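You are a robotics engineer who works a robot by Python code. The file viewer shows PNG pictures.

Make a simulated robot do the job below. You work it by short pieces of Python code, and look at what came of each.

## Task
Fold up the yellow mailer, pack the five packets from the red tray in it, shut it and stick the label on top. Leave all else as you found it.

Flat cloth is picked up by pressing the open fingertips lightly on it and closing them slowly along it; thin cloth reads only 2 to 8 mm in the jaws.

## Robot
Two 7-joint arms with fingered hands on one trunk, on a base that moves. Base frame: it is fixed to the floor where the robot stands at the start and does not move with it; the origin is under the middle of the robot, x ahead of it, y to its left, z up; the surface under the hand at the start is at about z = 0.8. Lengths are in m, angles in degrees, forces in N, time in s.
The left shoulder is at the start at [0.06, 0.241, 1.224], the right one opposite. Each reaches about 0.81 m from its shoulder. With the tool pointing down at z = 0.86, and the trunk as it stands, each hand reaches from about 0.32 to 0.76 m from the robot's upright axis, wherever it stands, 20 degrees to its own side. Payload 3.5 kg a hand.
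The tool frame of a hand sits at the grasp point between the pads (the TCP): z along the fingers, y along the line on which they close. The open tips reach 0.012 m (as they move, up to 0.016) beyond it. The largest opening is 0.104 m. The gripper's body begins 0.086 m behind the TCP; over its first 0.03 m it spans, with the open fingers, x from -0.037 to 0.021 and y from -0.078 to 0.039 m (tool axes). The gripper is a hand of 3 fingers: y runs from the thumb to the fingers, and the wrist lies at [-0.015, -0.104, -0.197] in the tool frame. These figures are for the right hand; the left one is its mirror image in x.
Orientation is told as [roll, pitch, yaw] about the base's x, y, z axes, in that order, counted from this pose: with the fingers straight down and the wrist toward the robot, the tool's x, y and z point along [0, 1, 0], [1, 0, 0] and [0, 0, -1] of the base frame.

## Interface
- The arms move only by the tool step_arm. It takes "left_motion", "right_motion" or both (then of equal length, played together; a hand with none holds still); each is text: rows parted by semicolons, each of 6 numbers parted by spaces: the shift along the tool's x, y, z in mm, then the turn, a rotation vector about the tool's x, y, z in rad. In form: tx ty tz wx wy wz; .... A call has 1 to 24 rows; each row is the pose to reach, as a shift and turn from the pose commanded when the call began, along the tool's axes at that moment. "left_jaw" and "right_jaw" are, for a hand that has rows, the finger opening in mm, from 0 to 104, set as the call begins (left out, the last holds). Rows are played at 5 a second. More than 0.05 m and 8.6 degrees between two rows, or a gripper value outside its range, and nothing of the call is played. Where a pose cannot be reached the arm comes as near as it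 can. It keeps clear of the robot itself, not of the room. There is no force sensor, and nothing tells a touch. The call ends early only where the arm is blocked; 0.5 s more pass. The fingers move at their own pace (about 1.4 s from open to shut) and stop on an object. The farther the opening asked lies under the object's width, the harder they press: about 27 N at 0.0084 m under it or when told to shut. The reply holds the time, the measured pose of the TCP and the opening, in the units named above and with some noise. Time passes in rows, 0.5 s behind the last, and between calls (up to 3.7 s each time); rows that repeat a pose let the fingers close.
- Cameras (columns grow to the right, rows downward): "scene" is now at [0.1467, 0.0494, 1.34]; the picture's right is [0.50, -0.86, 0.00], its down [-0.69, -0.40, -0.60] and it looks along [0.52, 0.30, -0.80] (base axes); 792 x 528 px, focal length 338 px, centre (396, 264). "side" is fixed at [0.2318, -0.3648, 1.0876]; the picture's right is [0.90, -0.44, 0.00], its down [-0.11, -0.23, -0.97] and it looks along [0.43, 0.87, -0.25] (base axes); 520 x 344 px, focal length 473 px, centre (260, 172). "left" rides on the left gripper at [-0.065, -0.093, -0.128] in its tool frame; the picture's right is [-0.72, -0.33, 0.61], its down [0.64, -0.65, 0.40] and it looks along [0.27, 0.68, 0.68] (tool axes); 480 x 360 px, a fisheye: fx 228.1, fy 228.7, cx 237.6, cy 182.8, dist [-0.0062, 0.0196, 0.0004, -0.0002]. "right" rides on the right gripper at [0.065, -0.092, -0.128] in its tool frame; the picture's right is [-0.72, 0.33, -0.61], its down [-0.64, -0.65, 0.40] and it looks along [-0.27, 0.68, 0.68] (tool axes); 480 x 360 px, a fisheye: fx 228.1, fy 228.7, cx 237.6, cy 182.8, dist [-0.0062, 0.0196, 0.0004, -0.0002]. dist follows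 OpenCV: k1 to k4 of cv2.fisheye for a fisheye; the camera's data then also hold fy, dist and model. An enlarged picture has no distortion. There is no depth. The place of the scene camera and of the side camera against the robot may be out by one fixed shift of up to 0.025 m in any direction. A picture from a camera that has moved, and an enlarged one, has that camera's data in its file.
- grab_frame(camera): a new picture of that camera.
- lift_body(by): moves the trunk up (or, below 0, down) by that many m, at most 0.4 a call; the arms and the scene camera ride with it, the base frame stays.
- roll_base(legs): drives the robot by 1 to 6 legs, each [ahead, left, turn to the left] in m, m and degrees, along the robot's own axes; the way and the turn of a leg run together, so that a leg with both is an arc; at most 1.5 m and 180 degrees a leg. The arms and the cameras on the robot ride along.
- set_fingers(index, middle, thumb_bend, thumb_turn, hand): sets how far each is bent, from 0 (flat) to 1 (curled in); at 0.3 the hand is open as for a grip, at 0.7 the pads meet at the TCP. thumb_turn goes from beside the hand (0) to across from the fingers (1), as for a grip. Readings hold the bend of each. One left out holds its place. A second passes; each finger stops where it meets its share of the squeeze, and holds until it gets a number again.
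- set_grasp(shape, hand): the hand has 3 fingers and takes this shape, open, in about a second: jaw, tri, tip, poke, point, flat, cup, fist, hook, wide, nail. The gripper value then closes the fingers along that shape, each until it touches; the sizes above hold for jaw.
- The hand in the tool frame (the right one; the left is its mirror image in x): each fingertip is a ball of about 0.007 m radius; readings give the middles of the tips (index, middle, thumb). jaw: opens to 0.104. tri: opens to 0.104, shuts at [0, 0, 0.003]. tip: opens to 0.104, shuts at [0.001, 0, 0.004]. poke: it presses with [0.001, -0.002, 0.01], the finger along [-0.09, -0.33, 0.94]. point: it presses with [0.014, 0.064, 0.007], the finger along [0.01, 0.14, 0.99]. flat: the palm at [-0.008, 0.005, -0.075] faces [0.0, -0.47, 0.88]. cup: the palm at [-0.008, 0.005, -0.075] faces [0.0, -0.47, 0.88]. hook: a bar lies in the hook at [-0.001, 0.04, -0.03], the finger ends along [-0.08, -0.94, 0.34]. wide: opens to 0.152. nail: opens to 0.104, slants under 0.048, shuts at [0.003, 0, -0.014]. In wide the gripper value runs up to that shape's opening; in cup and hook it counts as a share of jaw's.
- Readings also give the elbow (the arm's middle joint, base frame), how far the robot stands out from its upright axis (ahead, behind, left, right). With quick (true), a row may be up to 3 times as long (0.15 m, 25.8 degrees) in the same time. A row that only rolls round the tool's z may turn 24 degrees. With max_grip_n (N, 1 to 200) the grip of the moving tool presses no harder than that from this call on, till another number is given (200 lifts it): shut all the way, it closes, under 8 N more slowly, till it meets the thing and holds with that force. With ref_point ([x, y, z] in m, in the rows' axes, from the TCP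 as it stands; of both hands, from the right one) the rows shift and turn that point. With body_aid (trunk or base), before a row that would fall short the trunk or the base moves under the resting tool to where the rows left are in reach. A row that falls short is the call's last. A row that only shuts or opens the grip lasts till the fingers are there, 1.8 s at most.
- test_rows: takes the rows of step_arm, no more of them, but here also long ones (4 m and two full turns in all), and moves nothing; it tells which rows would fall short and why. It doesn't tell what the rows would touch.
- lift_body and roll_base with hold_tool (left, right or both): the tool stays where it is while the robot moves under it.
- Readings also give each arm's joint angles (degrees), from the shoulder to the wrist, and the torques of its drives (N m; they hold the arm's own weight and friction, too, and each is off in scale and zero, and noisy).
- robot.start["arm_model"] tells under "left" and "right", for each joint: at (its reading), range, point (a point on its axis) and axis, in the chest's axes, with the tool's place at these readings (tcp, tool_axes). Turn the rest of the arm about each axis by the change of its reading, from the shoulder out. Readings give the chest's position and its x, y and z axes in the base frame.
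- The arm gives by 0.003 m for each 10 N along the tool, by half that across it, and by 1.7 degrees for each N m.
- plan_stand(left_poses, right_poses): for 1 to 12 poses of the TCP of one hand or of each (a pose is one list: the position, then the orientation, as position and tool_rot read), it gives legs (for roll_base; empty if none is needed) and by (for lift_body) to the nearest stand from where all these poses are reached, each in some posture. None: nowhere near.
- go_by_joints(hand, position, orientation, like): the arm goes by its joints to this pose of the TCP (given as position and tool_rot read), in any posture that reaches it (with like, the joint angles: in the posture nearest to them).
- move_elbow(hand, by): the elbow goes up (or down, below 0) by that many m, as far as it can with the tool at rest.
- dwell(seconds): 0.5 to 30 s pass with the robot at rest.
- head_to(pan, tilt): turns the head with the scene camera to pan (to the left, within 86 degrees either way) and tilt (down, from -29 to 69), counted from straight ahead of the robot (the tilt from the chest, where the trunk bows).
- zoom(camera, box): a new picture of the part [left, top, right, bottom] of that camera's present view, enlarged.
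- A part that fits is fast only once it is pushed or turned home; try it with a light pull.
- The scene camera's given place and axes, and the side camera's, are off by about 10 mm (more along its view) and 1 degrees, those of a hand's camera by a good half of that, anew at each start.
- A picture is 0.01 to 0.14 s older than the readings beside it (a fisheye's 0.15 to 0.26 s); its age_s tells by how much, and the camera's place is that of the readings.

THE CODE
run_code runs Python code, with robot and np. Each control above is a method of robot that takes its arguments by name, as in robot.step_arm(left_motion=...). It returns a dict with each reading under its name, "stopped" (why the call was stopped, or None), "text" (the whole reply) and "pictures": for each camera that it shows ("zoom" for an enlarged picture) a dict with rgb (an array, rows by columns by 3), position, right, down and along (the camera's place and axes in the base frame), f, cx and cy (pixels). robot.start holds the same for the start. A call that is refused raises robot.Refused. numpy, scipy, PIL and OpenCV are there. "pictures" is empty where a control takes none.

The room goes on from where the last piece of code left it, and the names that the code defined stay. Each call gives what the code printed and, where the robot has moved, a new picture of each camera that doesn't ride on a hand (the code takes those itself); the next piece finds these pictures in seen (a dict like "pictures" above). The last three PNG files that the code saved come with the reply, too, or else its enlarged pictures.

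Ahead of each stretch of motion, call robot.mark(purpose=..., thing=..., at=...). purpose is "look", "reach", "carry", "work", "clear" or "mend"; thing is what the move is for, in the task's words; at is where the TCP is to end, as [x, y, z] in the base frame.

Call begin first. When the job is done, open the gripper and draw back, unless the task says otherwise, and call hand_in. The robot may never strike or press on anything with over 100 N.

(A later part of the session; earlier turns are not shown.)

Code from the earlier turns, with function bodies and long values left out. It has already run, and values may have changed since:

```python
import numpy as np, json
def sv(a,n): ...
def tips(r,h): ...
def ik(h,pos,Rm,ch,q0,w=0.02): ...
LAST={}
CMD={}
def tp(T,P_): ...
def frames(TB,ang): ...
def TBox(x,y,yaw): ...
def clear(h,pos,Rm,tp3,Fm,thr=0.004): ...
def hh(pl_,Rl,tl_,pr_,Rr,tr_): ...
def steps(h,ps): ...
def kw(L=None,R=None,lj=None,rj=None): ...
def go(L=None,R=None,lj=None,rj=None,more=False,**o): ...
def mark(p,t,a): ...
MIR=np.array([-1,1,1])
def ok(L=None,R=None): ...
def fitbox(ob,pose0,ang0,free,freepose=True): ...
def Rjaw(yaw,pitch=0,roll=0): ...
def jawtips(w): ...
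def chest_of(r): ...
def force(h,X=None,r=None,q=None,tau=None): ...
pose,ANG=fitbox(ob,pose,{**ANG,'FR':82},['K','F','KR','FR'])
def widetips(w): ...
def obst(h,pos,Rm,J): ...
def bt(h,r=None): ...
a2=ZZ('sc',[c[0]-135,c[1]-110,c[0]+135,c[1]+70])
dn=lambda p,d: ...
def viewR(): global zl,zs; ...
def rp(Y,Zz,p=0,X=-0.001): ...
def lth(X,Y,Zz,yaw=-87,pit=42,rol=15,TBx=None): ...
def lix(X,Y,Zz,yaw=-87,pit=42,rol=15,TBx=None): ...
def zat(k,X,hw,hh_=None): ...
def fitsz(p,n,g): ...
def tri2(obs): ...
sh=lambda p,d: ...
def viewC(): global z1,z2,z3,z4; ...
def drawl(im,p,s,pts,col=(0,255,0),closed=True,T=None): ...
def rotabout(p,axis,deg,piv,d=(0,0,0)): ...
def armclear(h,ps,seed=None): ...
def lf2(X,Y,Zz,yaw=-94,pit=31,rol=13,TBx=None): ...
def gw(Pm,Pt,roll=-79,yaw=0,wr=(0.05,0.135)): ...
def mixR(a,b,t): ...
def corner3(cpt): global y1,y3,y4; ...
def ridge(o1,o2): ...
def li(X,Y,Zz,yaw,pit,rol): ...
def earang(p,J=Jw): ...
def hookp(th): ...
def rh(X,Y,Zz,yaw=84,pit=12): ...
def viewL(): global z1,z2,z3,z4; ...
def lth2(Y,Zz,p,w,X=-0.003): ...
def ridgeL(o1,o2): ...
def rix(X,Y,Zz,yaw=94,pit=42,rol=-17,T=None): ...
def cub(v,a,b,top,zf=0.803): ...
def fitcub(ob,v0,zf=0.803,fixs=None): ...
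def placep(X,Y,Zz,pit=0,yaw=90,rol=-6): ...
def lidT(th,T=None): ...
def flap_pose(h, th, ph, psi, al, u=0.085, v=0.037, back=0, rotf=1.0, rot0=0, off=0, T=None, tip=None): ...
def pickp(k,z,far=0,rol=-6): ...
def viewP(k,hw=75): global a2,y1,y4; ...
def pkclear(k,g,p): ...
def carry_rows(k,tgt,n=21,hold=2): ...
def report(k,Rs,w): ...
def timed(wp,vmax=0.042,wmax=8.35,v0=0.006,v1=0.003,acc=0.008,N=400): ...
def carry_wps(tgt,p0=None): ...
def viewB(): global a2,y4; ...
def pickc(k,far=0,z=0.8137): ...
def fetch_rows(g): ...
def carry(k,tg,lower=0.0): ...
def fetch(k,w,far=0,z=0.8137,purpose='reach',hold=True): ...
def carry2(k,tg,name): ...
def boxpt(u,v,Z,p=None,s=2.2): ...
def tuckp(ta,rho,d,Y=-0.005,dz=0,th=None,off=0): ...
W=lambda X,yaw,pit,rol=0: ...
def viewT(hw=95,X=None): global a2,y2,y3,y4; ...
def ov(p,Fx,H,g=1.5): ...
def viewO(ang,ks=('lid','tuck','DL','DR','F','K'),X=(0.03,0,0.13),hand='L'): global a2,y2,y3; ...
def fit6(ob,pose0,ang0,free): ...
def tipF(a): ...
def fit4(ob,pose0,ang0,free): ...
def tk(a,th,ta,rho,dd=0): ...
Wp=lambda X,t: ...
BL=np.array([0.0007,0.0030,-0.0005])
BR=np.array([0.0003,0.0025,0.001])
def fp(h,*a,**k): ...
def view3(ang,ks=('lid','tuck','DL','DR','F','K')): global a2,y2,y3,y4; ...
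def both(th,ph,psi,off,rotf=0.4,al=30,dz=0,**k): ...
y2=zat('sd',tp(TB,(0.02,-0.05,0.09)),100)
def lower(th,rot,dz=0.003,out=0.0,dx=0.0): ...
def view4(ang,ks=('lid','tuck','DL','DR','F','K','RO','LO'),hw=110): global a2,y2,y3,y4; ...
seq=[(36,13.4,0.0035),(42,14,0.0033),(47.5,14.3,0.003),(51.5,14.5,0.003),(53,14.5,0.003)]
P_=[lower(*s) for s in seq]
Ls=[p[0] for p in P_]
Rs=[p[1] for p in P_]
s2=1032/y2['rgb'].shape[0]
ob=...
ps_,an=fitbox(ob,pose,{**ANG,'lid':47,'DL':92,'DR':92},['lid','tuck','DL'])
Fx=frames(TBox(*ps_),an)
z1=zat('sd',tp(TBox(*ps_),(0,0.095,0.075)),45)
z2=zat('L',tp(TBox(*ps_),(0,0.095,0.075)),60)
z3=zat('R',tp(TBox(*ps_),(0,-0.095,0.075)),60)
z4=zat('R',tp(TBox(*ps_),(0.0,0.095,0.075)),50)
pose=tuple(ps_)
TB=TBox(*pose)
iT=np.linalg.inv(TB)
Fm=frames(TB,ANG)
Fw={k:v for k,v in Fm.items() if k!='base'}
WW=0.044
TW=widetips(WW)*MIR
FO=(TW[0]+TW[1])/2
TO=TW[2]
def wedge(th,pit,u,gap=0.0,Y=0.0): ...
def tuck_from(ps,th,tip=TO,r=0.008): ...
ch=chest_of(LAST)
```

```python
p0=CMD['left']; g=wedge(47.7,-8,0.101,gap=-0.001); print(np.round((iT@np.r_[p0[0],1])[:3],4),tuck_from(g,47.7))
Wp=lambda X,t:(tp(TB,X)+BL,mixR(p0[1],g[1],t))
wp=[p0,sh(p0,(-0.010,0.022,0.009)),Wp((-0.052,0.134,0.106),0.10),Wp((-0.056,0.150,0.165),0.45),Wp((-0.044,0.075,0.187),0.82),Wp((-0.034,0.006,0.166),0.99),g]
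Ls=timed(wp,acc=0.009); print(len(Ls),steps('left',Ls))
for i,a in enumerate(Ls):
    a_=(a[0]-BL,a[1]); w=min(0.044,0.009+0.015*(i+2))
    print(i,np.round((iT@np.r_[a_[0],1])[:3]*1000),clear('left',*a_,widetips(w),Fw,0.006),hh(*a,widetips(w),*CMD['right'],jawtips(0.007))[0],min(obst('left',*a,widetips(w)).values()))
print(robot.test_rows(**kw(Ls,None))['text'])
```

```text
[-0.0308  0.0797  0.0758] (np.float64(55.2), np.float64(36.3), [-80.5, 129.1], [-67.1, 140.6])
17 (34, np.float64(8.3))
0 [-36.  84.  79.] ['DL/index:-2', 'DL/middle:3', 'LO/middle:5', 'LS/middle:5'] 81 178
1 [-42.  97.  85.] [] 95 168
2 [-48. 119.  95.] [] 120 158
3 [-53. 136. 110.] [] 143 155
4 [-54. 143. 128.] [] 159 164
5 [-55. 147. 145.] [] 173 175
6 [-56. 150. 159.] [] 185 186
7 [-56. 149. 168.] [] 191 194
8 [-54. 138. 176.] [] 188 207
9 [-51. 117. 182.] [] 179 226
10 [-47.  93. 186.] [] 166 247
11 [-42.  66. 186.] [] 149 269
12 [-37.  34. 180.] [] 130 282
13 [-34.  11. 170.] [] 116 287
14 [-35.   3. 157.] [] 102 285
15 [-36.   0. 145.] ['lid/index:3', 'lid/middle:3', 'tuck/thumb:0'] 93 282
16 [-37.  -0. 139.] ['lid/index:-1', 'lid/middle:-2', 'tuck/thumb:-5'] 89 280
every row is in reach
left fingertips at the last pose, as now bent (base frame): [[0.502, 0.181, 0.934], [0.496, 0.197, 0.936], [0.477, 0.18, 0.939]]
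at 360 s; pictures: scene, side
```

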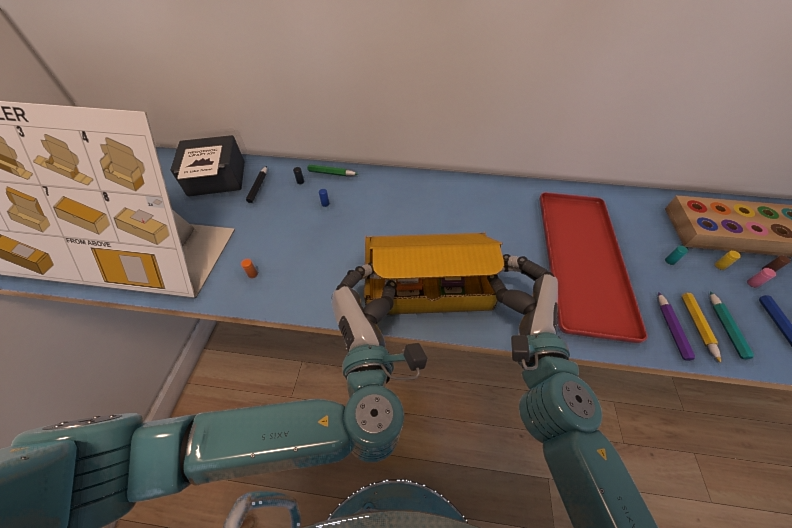

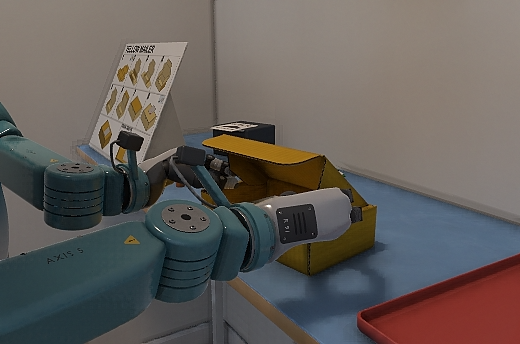

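```python
Ls=timed(wp[:3]+[Wp((-0.055,0.146,0.14),0.30)],acc=0.009); assert ok(Ls,None)
mark('reach','mailer lid',g[0]); r=go(Ls,None,lj=44,more=True); print(bt('right'),force('right'))
view4({})
```

```text
t 362.1 stopped: None
left: p[0.4288, 0.3174, 0.9404] r[-51.1, -13.5, 53.6] w0.044 b[0.53, 0.53, 0.53, 1.0] q[35.4, 41.0, -79.0, 135.1, -33.2, -89.5, 135.3] dev mm [-1.  -2.2  0.4] deg [ 0.1 -0.4 -0.4]
   tips(tool) [[-0.006, 0.0295, 0.004], [0.0107, 0.0288, 0.0027], [-0.0003, -0.0306, 0.0028]] tau [6.39, 1.71, 3.84, 4.82, -0.81, 0.07, -0.06] elbow [0.1286, 0.5765, 1.0105]
right: p[0.5235, 0.0887, 0.8776] r[74.5, -10.6, -38.1] w0.0043 b[0.67, 0.67, 0.68, 1.0] q[-12.3, 2.6, -13.9, 107.8, -72.0, -13.3, 142.9] dev mm [-0.1 -3.6 -0.4] deg [-0.1  0.2 -0.1]
   tips(tool) [[0.0062, 0.0111, 0.0046], [-0.011, 0.0106, 0.0036], [0.0001, -0.0105, 0.003]] tau [4.87, -0.15, -0.32, 5.35, -0.18, 0.23, 0.14] elbow [0.0676, -0.1145, 0.929]
[[ -21.  -104.4   83.8]
 [ -24.1 -109.6   67.7]
 [ -35.1  -89.6   74.5]] [-8.3 -3.2  2.3]
at 362 s; pictures: scene, side, a.png, b.png, c.png
```

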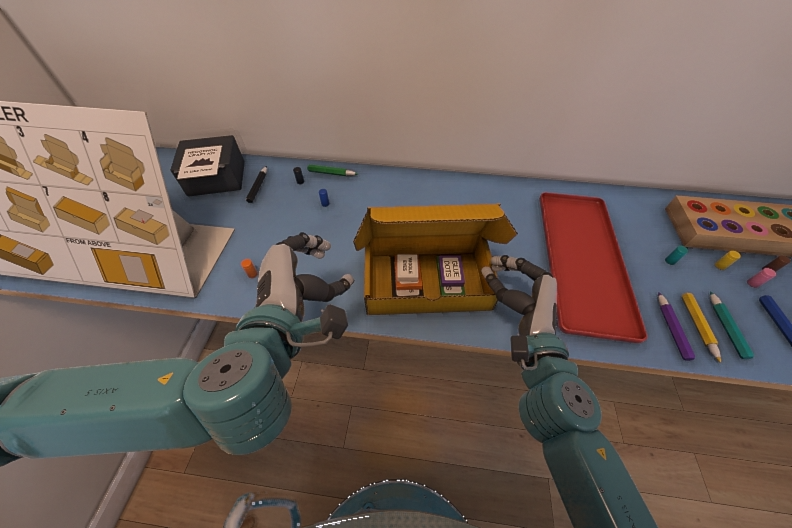

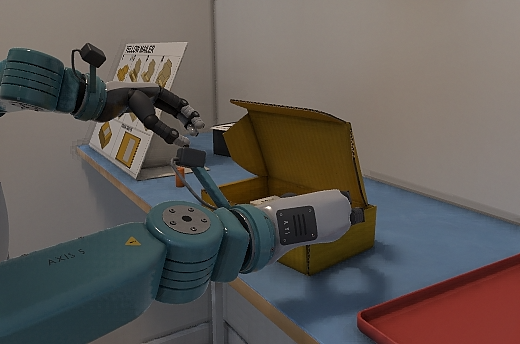

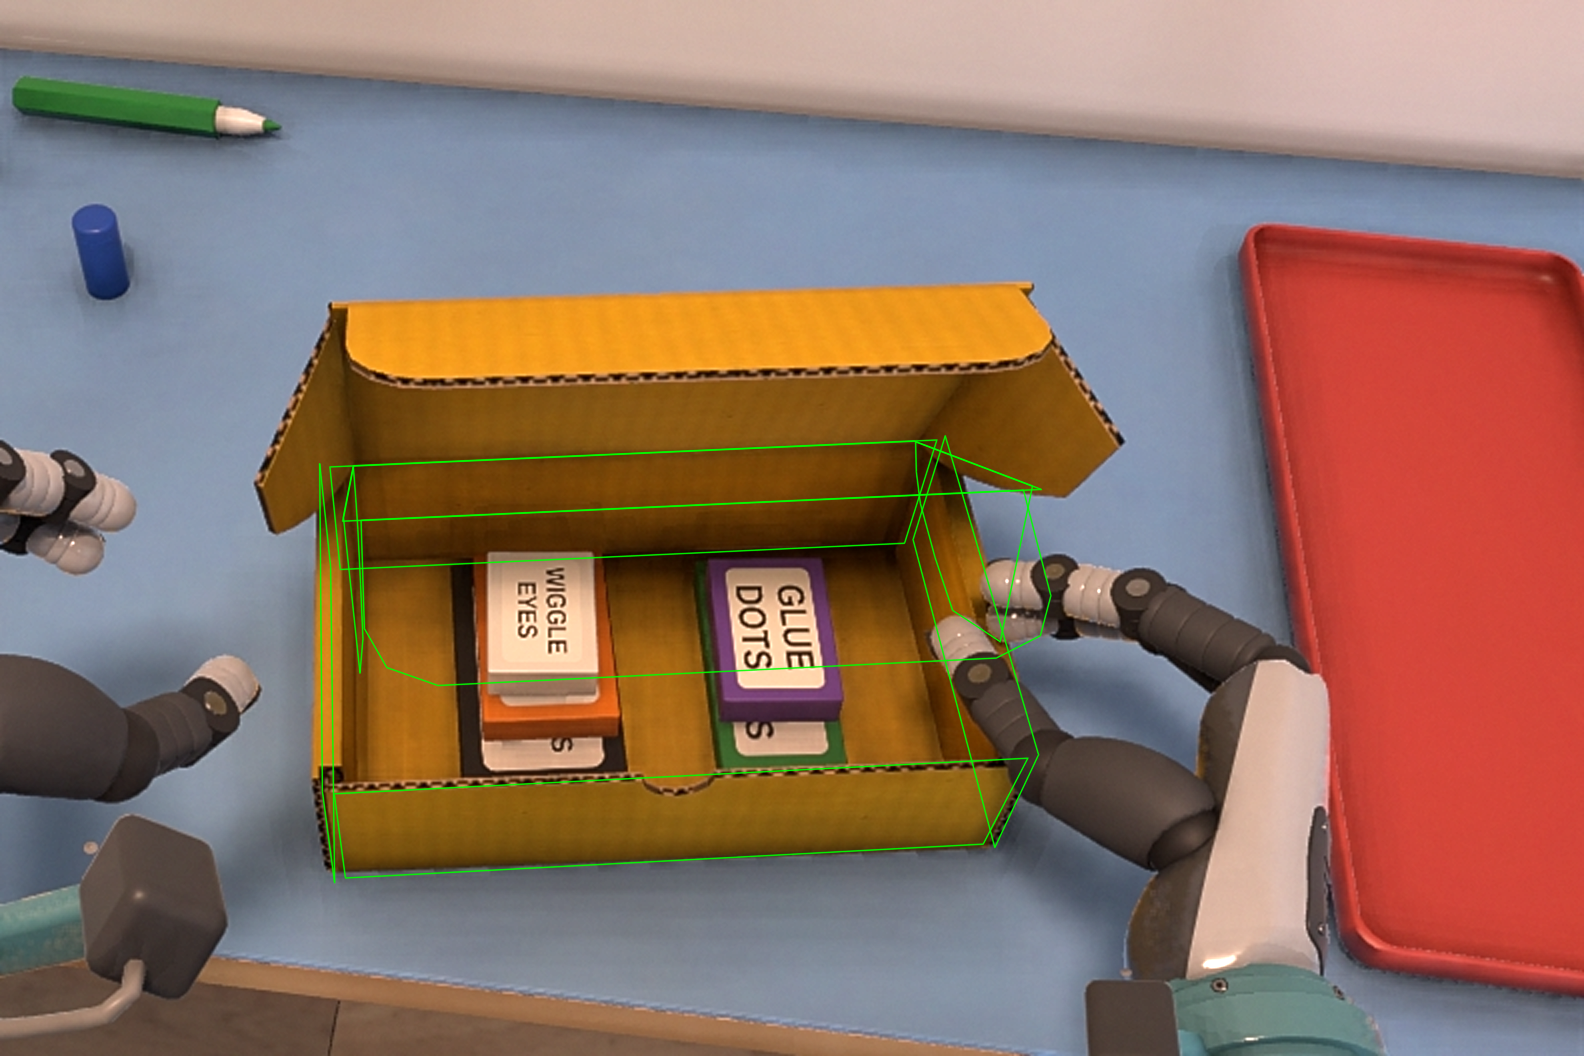

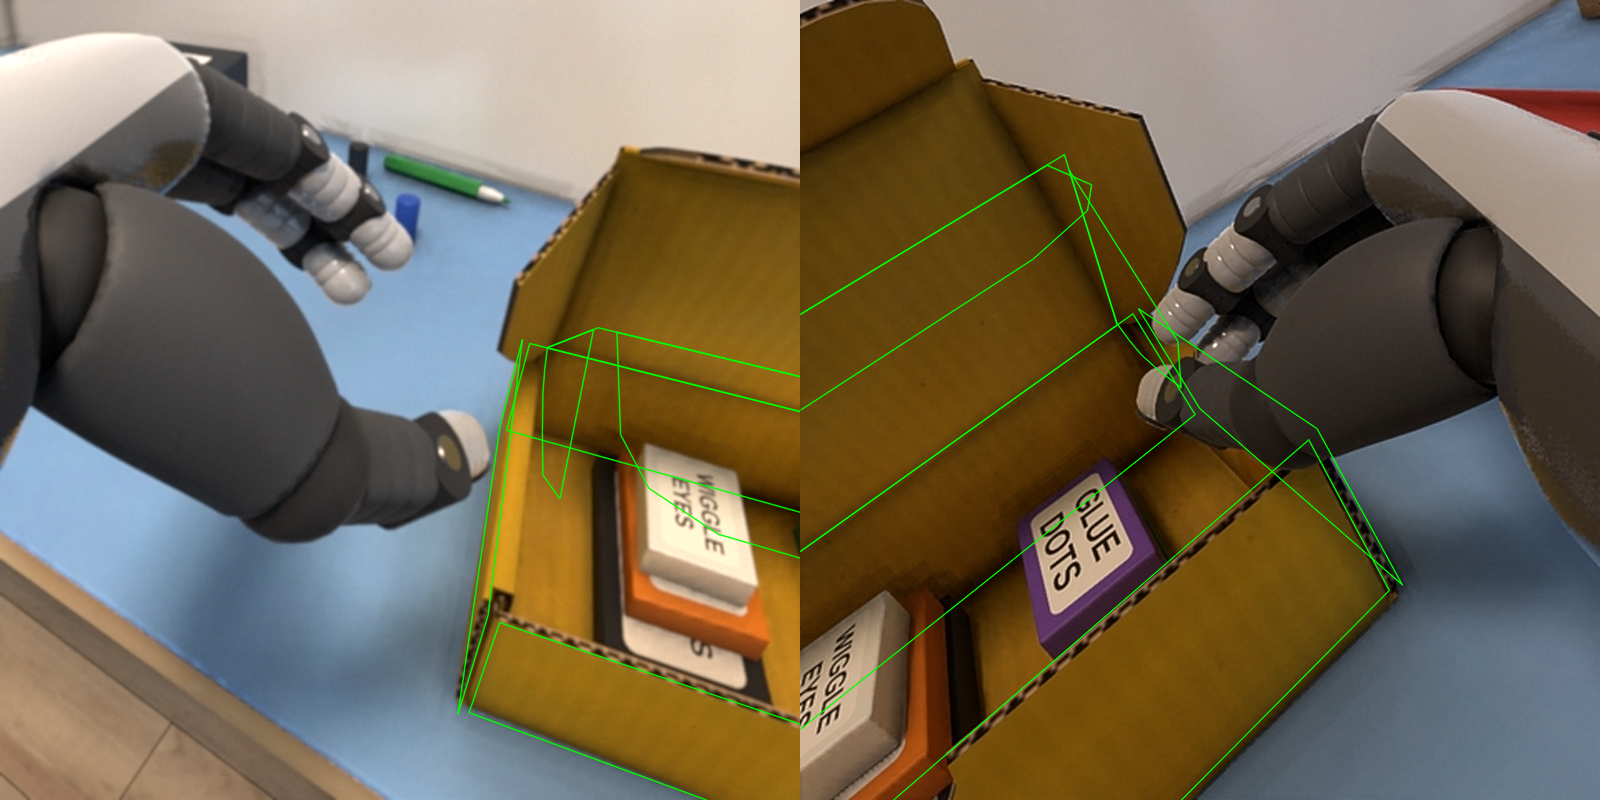

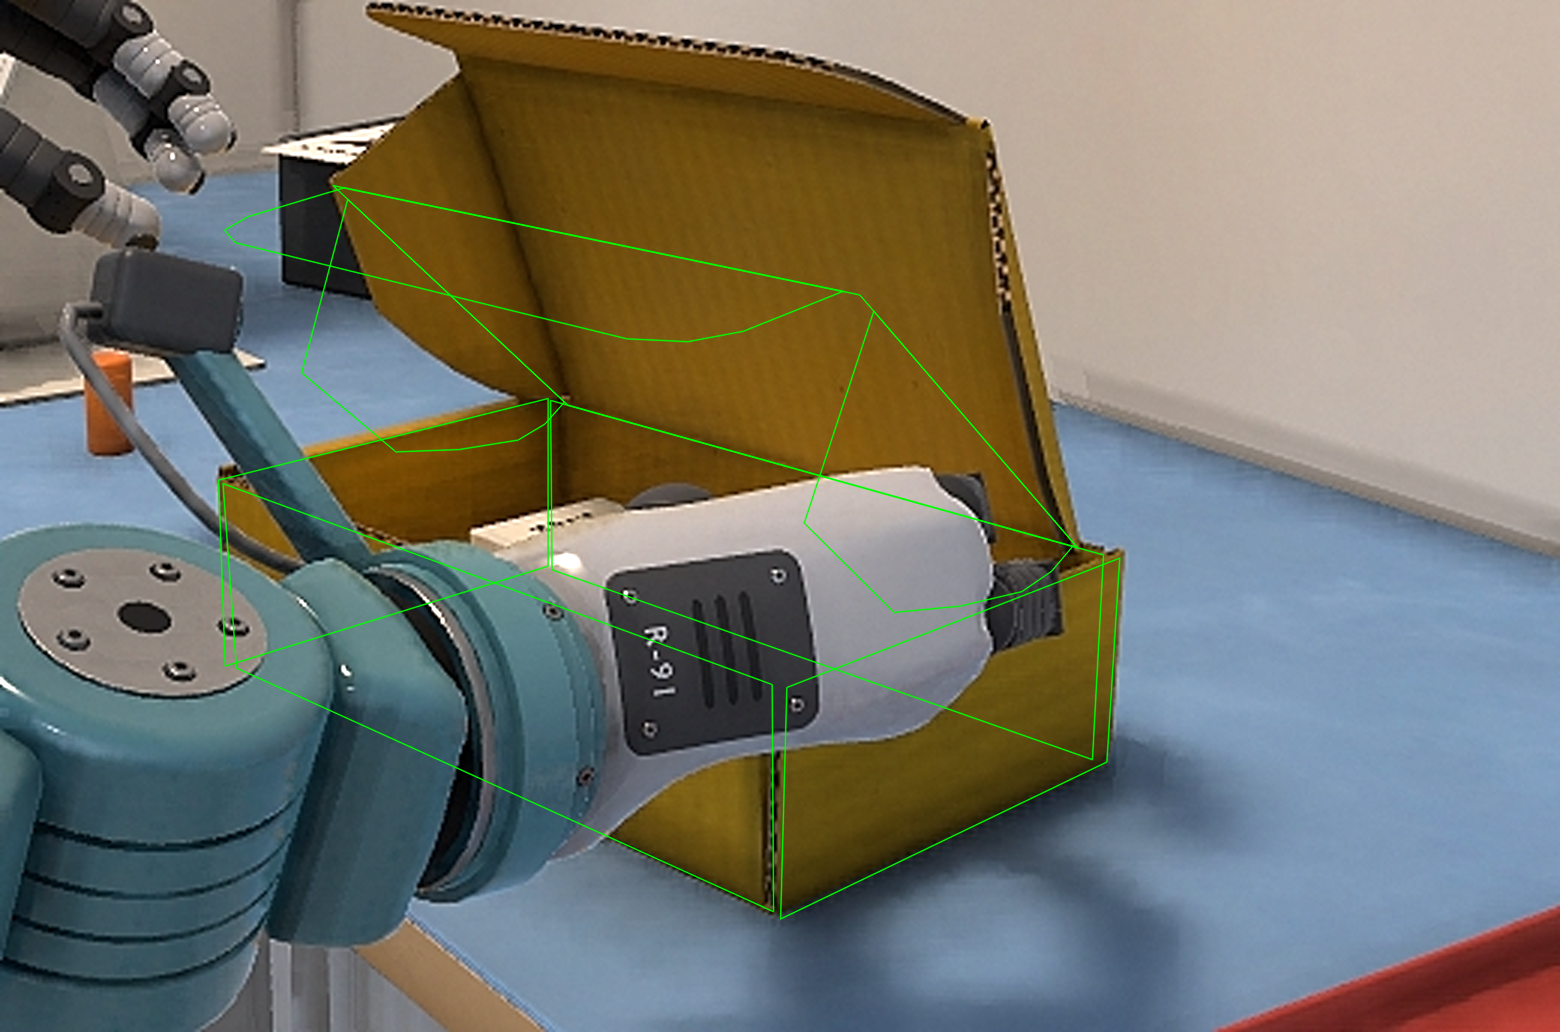

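```python
ob=[(a2,2,331,305,'lid',(0.124,0.098,0)),(a2,2,1032,286,'lid',(0.124,-0.098,0)),(a2,2,677,793,'F',(0.047,0,0)),(a2,2,314,781,'LO',(0.0585,0.065,-0.0015)),(a2,2,329,871,'LO',(-0.001,0.065,-0.0015)),(a2,2,992,846,'RO',(-0.001,-0.065,-0.0015)),
(a2,2,258,484,'DL',(0.0485,-0.1,0)),(a2,2,274,532,'DL',(0.0485,-0.054,0)),(a2,2,1121,440,'DR',(0.0485,0.1,0)),(a2,2,1065,496,'DR',(0.0485,0.054,0)),(a2,2,415,383,'tuck',(0.052,0.073,0)),
(y2,s2,987,123,'lid',(0.124,-0.098,0)),(y2,s2,1123,552,'RO',(0.0585,0.065,-0.0015)),(y2,s2,772,910,'RO',(-0.001,-0.065,-0.0015)),(y2,s2,331,180,'DL',(0.0485,-0.1,0)),(y2,s2,378,309,'DL',(0.0485,-0.054,0)),(y2,s2,1006,312,'DR',(0.0485,0.1,0))]
ps_,an=fitbox(ob,pose,{**ANG,'lid':22,'DL':55,'DR':46},['lid','tuck','DL','DR'])
pose=tuple(ps_); TB=TBox(*pose); iT=np.linalg.inv(TB); ANG.update({k:an[k] for k in('lid','tuck','DL','DR')})
Fm=frames(TB,ANG); Fw={k:v for k,v in Fm.items() if k!='base'}
WS=0.044
def sidew(h,th,ph,psi,al,rot,u=0.088,v=0.033,off=0.008):
    return fp(h,th,ph,psi,al,u=u,v=v,off=off,rotf=0,rot0=rot,tip=jawtips(WS)[2])
def inlid(h,ps,th):
    T=np.linalg.inv(frames(TB,{**ANG,'lid':th})['lid']); b=BL if h=='left' else BR
    return np.round([(T@np.r_[ps[0]-b+ps[1]@(t*(MIR if h=='left' else 1)),1])[:3]*1000 for t in jawtips(WS)],1).tolist()
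ch=chest_of(LAST)
for al in (25,40):
  ql=[80,50,-80,90,0,-30,100]; qr=[45,35,-45,85,80,-50,-20]
  for th,ph,psi,rot in ((21,46,-42,15),(21,98,-42,15),(40,96,-42,28),(60,92,-42,42)):
    L_=sidew('left',th,ph,psi,al,rot); R_=sidew('right',th,ph,psi,al,rot)
    ql,el_,ml,ell=ik('left',*L_,ch,ql); qr,er_,mr,elr=ik('right',*R_,ch,qr)
    Fx=frames(TB,{**ANG,'lid':th,'DL':ph,'DR':ph}); Fx.pop('base')
    print((al,th,ph,psi,rot),'L',np.round(ql),round(el_,3),'R',np.round(qr),round(er_,3),hh(*L_,jawtips(WS),*R_,jawtips(WS))[0],armclear('left',L_,list(ql))[0],min(obst('left',*L_,jawtips(WS)).values()),'\n     ',clear('right',R_[0]-BR,R_[1],jawtips(WS),Fx,0.005),inlid('right',R_,th))
```

```text
pose [ 0.5251  0.1942 16.1722] {'F': 87.5, 'FR': 91.0, 'FL': 91.0, 'K': 90.7, 'lid': 20.7, 'DR': 53.2, 'KR': 91.0, 'KL': 91.0, 'RO': 90.0, 'RS': 90.0, 'RI': 90.0, 'DL': 61.5, 'LO': 90.0, 'LS': 90.0, 'LI': 90.0, 'tuck': 47.8} res [1.6 0.8 1.6 1.1 2.6 1.8 0.6 0.7 0.9 0.4 1.  2.2 0.7 3.3 1.  1.7 1.4]
(25, 21, 46, -42, 15) L [  80.   36. -103.   66.   -6.   46.  131.] 0.0 R [ 63.  17. -28.  30. 103. -91. -40.] 0.0 153 28 35 
      ['DR/thumb:-0'] [[88.3, -83.3, -24.1], [72.1, -88.1, -26.6], [88.0, -125.2, 18.2]]
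(25, 21, 98, -42, 15) L [  80.   35. -104.   70.   -5.   41.  130.] 0.0 R [ 56.  19. -30.  45. 104. -86. -33.] 0.0 102 53 63 
      ['lid/index:0', 'lid/middle:2', 'DR/thumb:-0'] [[88.3, -58.0, -8.5], [72.1, -62.8, -11.0], [88.0, -99.8, 33.8]]
(25, 40, 96, -42, 28) L [ 74.  41. -99.  81.  -8.  31. 116.] 0.0 R [ 45.  23. -26.  61. 104. -79. -40.] 0.0 105 68 74 
      ['lid/index:-0', 'lid/middle:1', 'DR/thumb:-0'] [[83.9, -59.2, -8.5], [67.6, -64.0, -9.2], [88.0, -101.0, 33.7]]
(25, 60, 92, -42, 42) L [ 63.  44. -89.  86. -12.  25. 100.] 0.0 R [ 36.  23. -20.  68. 103. -76. -54.] 0.0 109 80 84 
      ['lid/index:-0', 'lid/middle:-1', 'DR/thumb:-0'] [[79.5, -61.5, -8.2], [63.2, -66.3, -7.2], [88.0, -103.3, 33.3]]
(40, 21, 46, -42, 15) L [  92.   40. -115.   81.   -9.   28.  130.] 0.0 R [ 55.  26. -34.  59. 100. -77. -30.] 0.0 151 62 66 
      ['DR/thumb:-0'] [[87.4, -82.4, -23.2], [73.2, -90.1, -28.5], [88.0, -125.2, 18.2]]
(40, 21, 98, -42, 15) L [  93.   37. -118.   85.   -4.   22.  127.] 0.0 R [ 51.  27. -34.  67.  99. -74. -26.] 0.0 101 88 94 
      ['lid/index:-1', 'lid/middle:4', 'DR/thumb:-0'] [[87.4, -57.1, -7.6], [73.2, -64.7, -12.9], [88.0, -99.8, 33.8]]
(40, 40, 96, -42, 28) L [  86.   43. -112.   95.    2.    9.  104.] 0.0 R [ 39.  29. -28.  81.  95. -67. -34.] 0.0 103 109 115 
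      ['lid/index:-1', 'lid/middle:3', 'DR/thumb:-0'] [[83.1, -58.2, -7.4], [68.4, -65.9, -11.2], [88.0, -101.0, 33.7]]
(40, 60, 92, -42, 42) L [ 67.  47. -96. 101.   2.   2.  79.] 0.0 R [ 28.  28. -20.  87.  93. -62. -50.] 0.0 108 124 130 
      ['lid/index:-1', 'lid/middle:1', 'DR/thumb:-0'] [[78.9, -60.6, -7.1], [63.8, -68.2, -9.3], [88.0, -103.3, 33.3]]
at 362 s; pictures: none, as the robot has not moved
```

```python
from scipy.optimize import brentq
SW={'left':dict(w=0.037,v=0.026),'right':dict(w=0.048,v=0.036)}; AL=45
def sidew(h,th,ph,rot,off=0.008,psi=None,u=0.089,back=0):
    s=SW[h]; return fp(h,th,ph,s['psi'] if psi is None else psi,AL,u=u,v=s['v'],off=off,rotf=0,rot0=rot,tip=jawtips(s['w'])[2],back=back)
def inlid(h,ps,th):
    T=np.linalg.inv(frames(TB,{**ANG,'lid':th})['lid']); b=BL if h=='left' else BR
    return np.round([(T@np.r_[ps[0]-b+ps[1]@(t*(MIR if h=='left' else 1)),1])[:3]*1000 for t in jawtips(SW[h]['w'])],1)
for h in SW:
    SW[h]['psi']=brentq(lambda ps:inlid(h,sidew(h,20.7,97,14,psi=ps),20.7)[0,2]+9.0,-70,-10,xtol=0.2); print(h,SW[h],inlid(h,sidew(h,20.7,97,14),20.7).tolist())
gL=sidew('left',20.7,60,14,off=0.011); gR=sidew('right',20.7,52,14,off=0.011)
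bx=lambda p:np.round((iT@np.r_[p[0],1])[:3]*1000)
print(bx(gL),bx(gR),bx(CMD['left']),bx(CMD['right']))
pl,pr=CMD['left'],CMD['right']
WL=lambda X,t:(tp(TB,X)+BL,mixR(pl[1],gL[1],t)); WR=lambda X,t:(tp(TB,X)+BR,mixR(pr[1],gR[1],t))
wl=[pl,WL((-0.022,0.160,0.146),0.42),WL((0.012,0.143,0.148),0.85),gL]
wr=[pr,WR((-0.036,-0.113,0.094),0.03),WR((-0.032,-0.162,0.117),0.25),WR((0.004,-0.172,0.139),0.66),WR((0.022,-0.142,0.143),0.93),gR]
Rs=timed(wr,acc=0.009); Ls=timed(wl,acc=0.006); Ls=[pl]*(len(Rs)-len(Ls))+Ls
print(len(Rs),steps('left',Ls),steps('right',Rs))
for i,(a,b) in enumerate(zip(Ls,Rs)):
    w=min(0.048,0.007+0.015*(i+2))
    print(i,bx(b),clear('right',b[0]-BR,b[1],jawtips(w),Fw,0.006),bx(a),clear('left',a[0]-BL,a[1],widetips(0.037),Fw,0.006),hh(*a,widetips(0.037),*b,jawtips(w))[0],min(obst('left',*a,widetips(0.037)).items(),key=lambda x:x[1]),armclear('left',a)[0])
print(robot.test_rows(**kw(Ls,Rs))['text'])
```

```text
left {'w': 0.037, 'v': 0.026, 'psi': -42.25445968301892} [[88.3, 62.8, -9.0], [74.8, 71.2, -15.0], [89.0, 101.3, 26.8]]
right {'w': 0.048, 'v': 0.036, 'psi': -39.825699313551674} [[87.0, -56.0, -9.0], [73.6, -64.8, -14.7], [89.0, -100.1, 36.7]]
[ 36. 105. 142.] [  36. -106.  143.] [-57. 147. 140.] [-30. -97.  78.]
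17 (14, np.float64(8.1)) (20, np.float64(8.0))
0 [ -32. -101.   83.] [] [-55. 148. 140.] [] 176 ('orange cap', 172) 317
1 [ -35. -111.   95.] [] [-53. 150. 140.] [] 190 ('orange cap', 170) 309
2 [ -37. -123.  103.] [] [-49. 153. 141.] [] 218 ('orange cap', 168) 297
3 [ -37. -142.  110.] [] [-44. 157. 142.] [] 252 ('orange cap', 166) 280
4 [ -33. -158.  116.] [] [-37. 160. 143.] [] 276 ('orange cap', 164) 260
5 [ -25. -161.  123.] [] [-30. 163. 144.] [] 288 ('orange cap', 165) 236
6 [ -17. -164.  128.] [] [-22. 163. 145.] [] 298 ('orange cap', 168) 209
7 [  -8. -166.  133.] [] [-15. 161. 146.] [] 303 ('card', 166) 182
8 [  -1. -168.  137.] [] [ -8. 158. 147.] [] 294 ('card', 152) 156
9 [   5. -170.  140.] [] [ -2. 155. 147.] [] 285 ('card', 134) 133
10 [   9. -167.  142.] [] [  5. 151. 147.] [] 273 ('card', 117) 113
11 [  14. -159.  143.] [] [ 12. 147. 147.] [] 255 ('card', 99) 95
12 [  19. -148.  144.] [] [ 19. 139. 147.] [] 233 ('card', 87) 83
13 [  24. -138.  144.] [] [ 26. 127. 145.] ['lid/index:5', 'DL/index:5'] 207 ('card', 82) 78
14 [  30. -122.  144.] [] [ 31. 116. 144.] [] 178 ('card', 81) 77
15 [  34. -111.  143.] ['DR/thumb:6'] [ 34. 109. 143.] ['DL/thumb:5'] 159 ('card', 82) 78
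16 [  36. -106.  143.] ['DR/thumb:3'] [ 36. 105. 142.] ['DL/thumb:3'] 150 ('card', 83) 79
every row is in reach
left fingertips at the last pose, as now bent (base frame): [[0.552, 0.283, 0.95], [0.56, 0.296, 0.941], [0.503, 0.315, 0.936]]
right fingertips at the last pose, as now bent (base frame): [[0.589, 0.113, 0.945], [0.601, 0.107, 0.935], [0.582, 0.093, 0.938]]
at 362 s; pictures: scene, side
```

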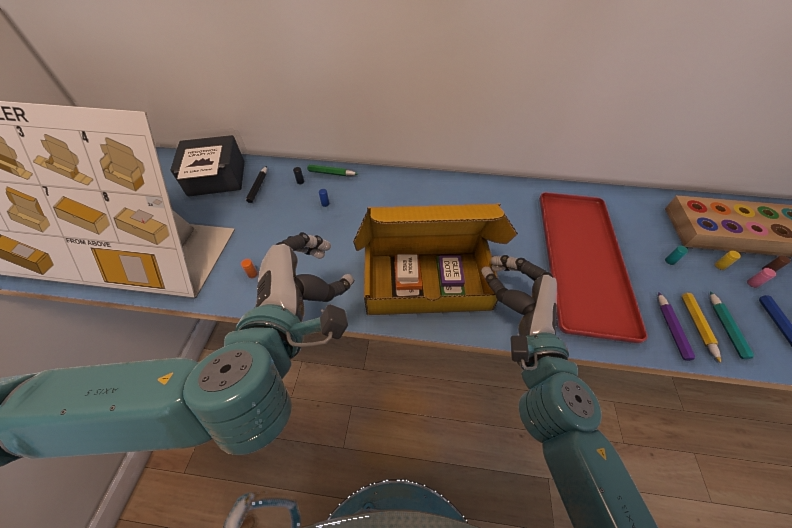

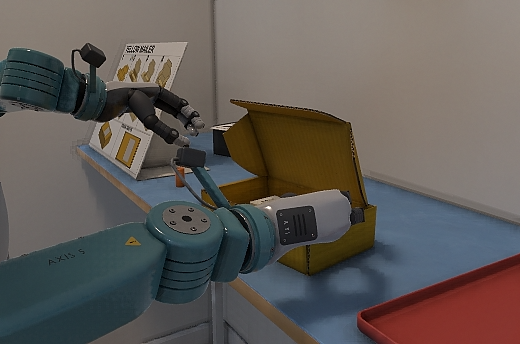

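```python
wl=[pl,WL((-0.020,0.162,0.146),0.42),WL((0.019,0.146,0.149),0.87),gL]
Ls=timed(wl,acc=0.006); Ls=[pl]*(len(Rs)-len(Ls))+Ls
assert ok(Ls,Rs)
mark('mend','mailer dust flaps',gR[0]); r=go(Ls,Rs,lj=37,rj=48,more=True); print(bt('left'),bt('right'),force('left'),force('right'))
view4({})
```

```text
t 365.9 stopped: None
left: p[0.53, 0.3019, 0.9428] r[-35.4, -10.3, -27.1] w0.0365 b[0.55, 0.56, 0.55, 1.0] q[106.4, 32.2, -137.2, 86.0, 27.4, 22.9, 103.6] dev mm [-0.4 -3.5 -0. ] deg [ 0.1 -0.  -0.1]
   tips(tool) [[-0.0063, 0.0259, 0.0042], [0.0109, 0.0253, 0.0037], [0.0002, -0.0271, 0.0024]] tau [12.32, -0.06, 5.57, -0.86, 0.3, 0.33, -0.05] elbow [0.2753, 0.5704, 1.2489]
right: p[0.5883, 0.1014, 0.941] r[35.9, -10.4, 57.0] w0.0467 b[0.52, 0.52, 0.52, 1.0] q[69.2, 40.2, -72.0, 68.0, -52.5, 55.0, 146.5] dev mm [-0.9 -1.  -2.8] deg [-0.3  0.1  0.1]
   tips(tool) [[0.0053, 0.0312, 0.0036], [-0.0104, 0.0321, 0.0053], [0.0001, -0.0319, 0.0028]] tau [15.54, 2.93, 5.25, 2.47, 0.68, -0.35, 0.23] elbow [0.3895, -0.2173, 1.1171]
[[ 48.   79.1 147.2]
 [ 58.6  88.8 137.6]
 [ 14.7 119.2 135.4]] [[  53.8  -81.9  146.3]
 [  63.6  -88.9  136.1]
 [  10.2 -125.7  132.6]] [-0.4  0.8  1. ] [-0.1 -0.9  1.3]
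at 366 s; pictures: scene, side, a.png, b.png, c.png
```

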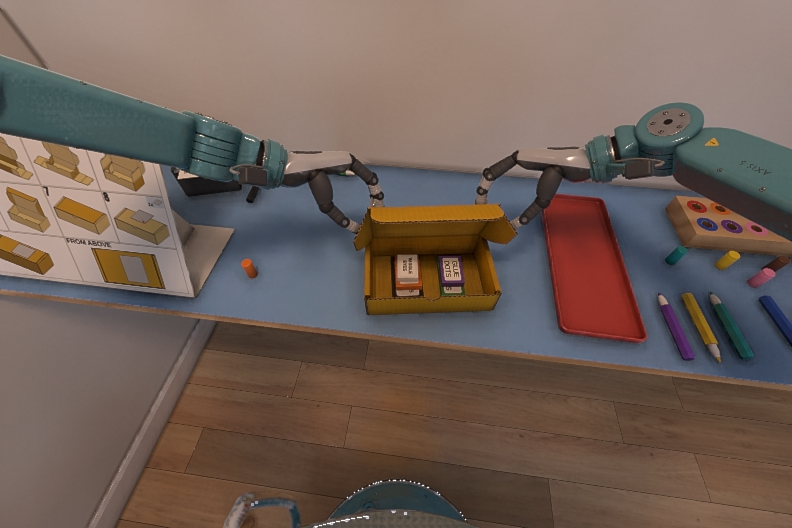

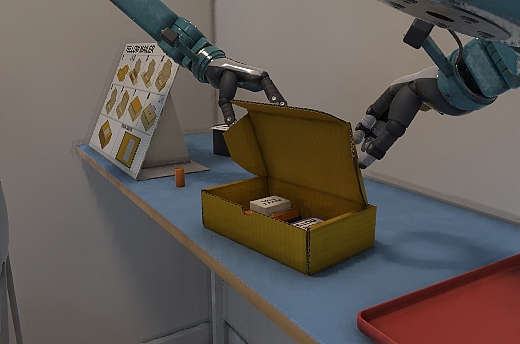

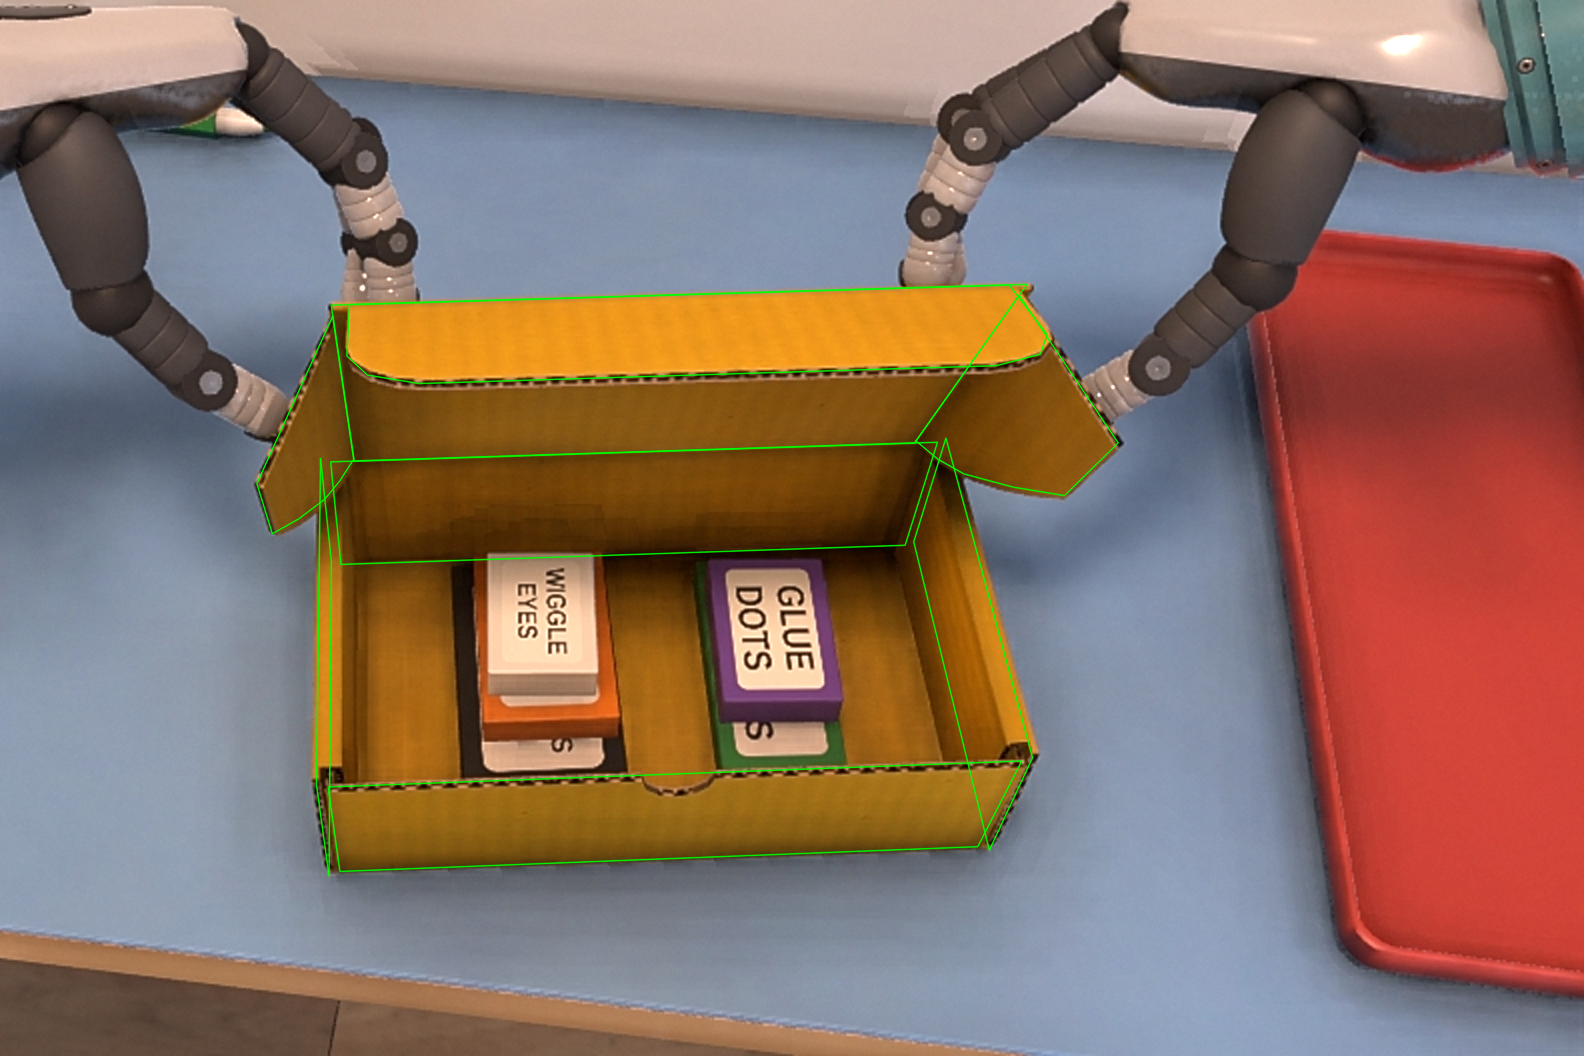

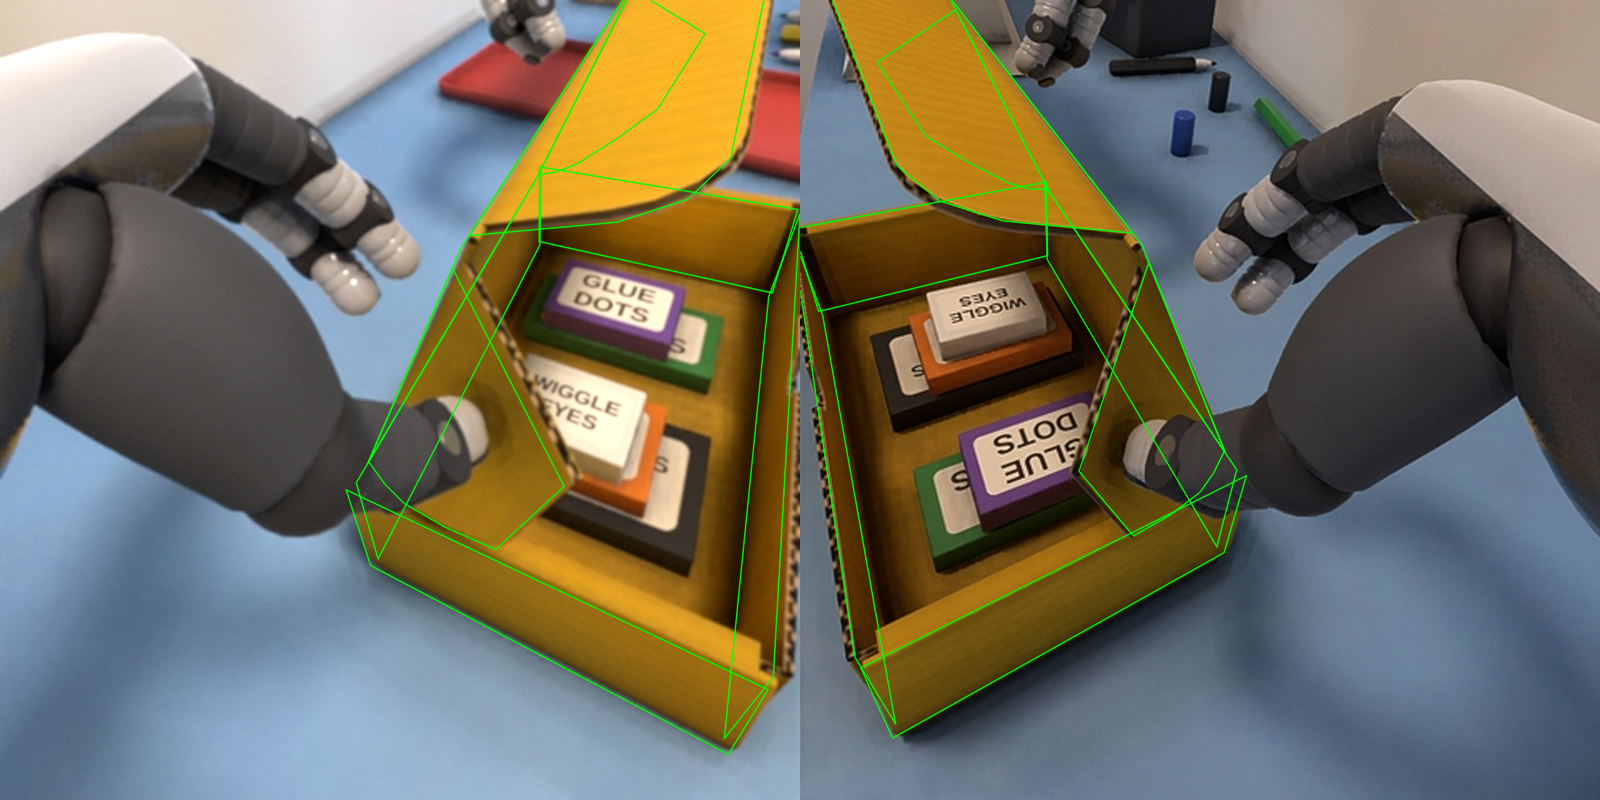

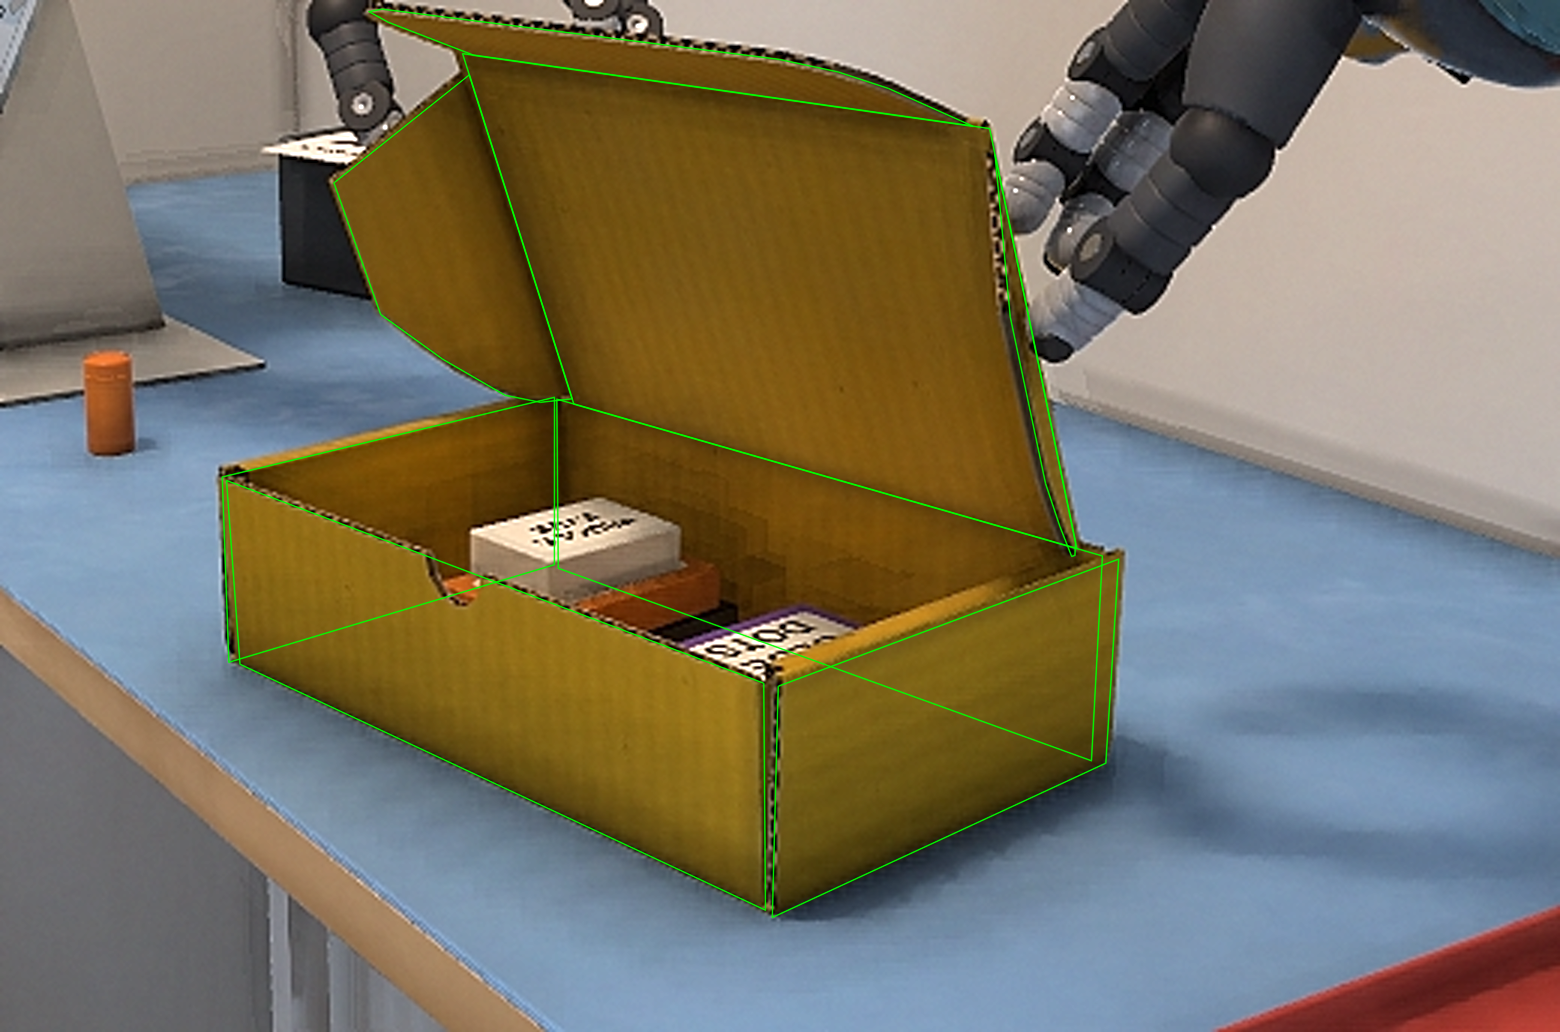

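```python
BL=np.array([0.0004,0.0035,0.0]); BR=np.array([0.0009,0.0012,0.0022])
seq=[(20.3,64,59,14,0.008),(20,73,70,14,0.0068),(20,83,82,14,0.0058),(20.5,92,92,14,0.005),(22,97,98,15,0.0045),(26,98,99,17.5,0.0045),(29,98,99,19.5,0.0045)]
Ls=[sidew('left',t,a,ro,off=o) for t,a,b,ro,o in seq]; Rs=[sidew('right',t,b,ro,off=o) for t,a,b,ro,o in seq]
s2_=[(38,97,97,26,0.0045),(48,95,95,33,0.005),(56,94,94,39,0.005),(62,93,93,43,0.005)]
print(robot.test_rows(**kw(Ls+[sidew('left',t,a,ro,off=o) for t,a,b,ro,o in s2_],Rs+[sidew('right',t,b,ro,off=o) for t,a,b,ro,o in s2_]))['text'])
assert ok(Ls,Rs)
mark('work','mailer dust flaps',Rs[-1][0]); r=go(Ls,Rs,more=True); print(bt('left'),bt('right'),force('left'),force('right'))
view4({'lid':29,'DL':97,'DR':97})
```

```text
every row is in reach
left fingertips at the last pose, as now bent (base frame): [[0.503, 0.253, 0.905], [0.514, 0.266, 0.901], [0.47, 0.284, 0.878]]
right fingertips at the last pose, as now bent (base frame): [[0.539, 0.14, 0.903], [0.555, 0.135, 0.899], [0.522, 0.089, 0.869]]
t 367.6 stopped: None
left: p[0.5165, 0.2765, 0.9336] r[-31.4, -14.3, -28.2] w0.0371 b[0.55, 0.56, 0.55, 1.0] q[101.3, 35.6, -129.1, 93.2, 26.5, 12.1, 95.0] dev mm [-1.  -3.2  0.8] deg [ 0.2 -0.1 -0.4]
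   tips(tool) [[-0.0063, 0.0259, 0.0042], [0.0109, 0.0253, 0.0037], [0.0015, -0.0271, 0.0028]] tau [11.46, -0.68, 5.94, 0.5, 0.26, 0.62, -0.01] elbow [0.2659, 0.583, 1.2274]
right: p[0.5591, 0.1218, 0.9299] r[32.1, -14.5, 58.0] w0.0479 b[0.52, 0.52, 0.51, 1.0] q[65.4, 43.9, -73.0, 81.0, -56.3, 44.0, 147.6] dev mm [ 1.2 -3.4 -1.8] deg [-0.4  0.1  0.3]
   tips(tool) [[0.0053, 0.0312, 0.0036], [-0.0104, 0.0321, 0.0053], [0.0001, -0.0319, 0.0028]] tau [13.68, 1.05, 5.53, 2.99, 0.79, -0.18, 0.28] elbow [0.3721, -0.2403, 1.1087]
[[ 27.3  58.4 139.2]
 [ 38.9  68.  130.8]
 [ -3.7  99.1 123.3]] [[ 30.7 -54.1 137. ]
 [ 41.5 -61.1 127.7]
 [-11.2 -98.1 119.2]] [0.2 2.  1.2] [ 1.1 -3.5  2. ]
at 368 s; pictures: scene, side, a.png, b.png, c.png
```

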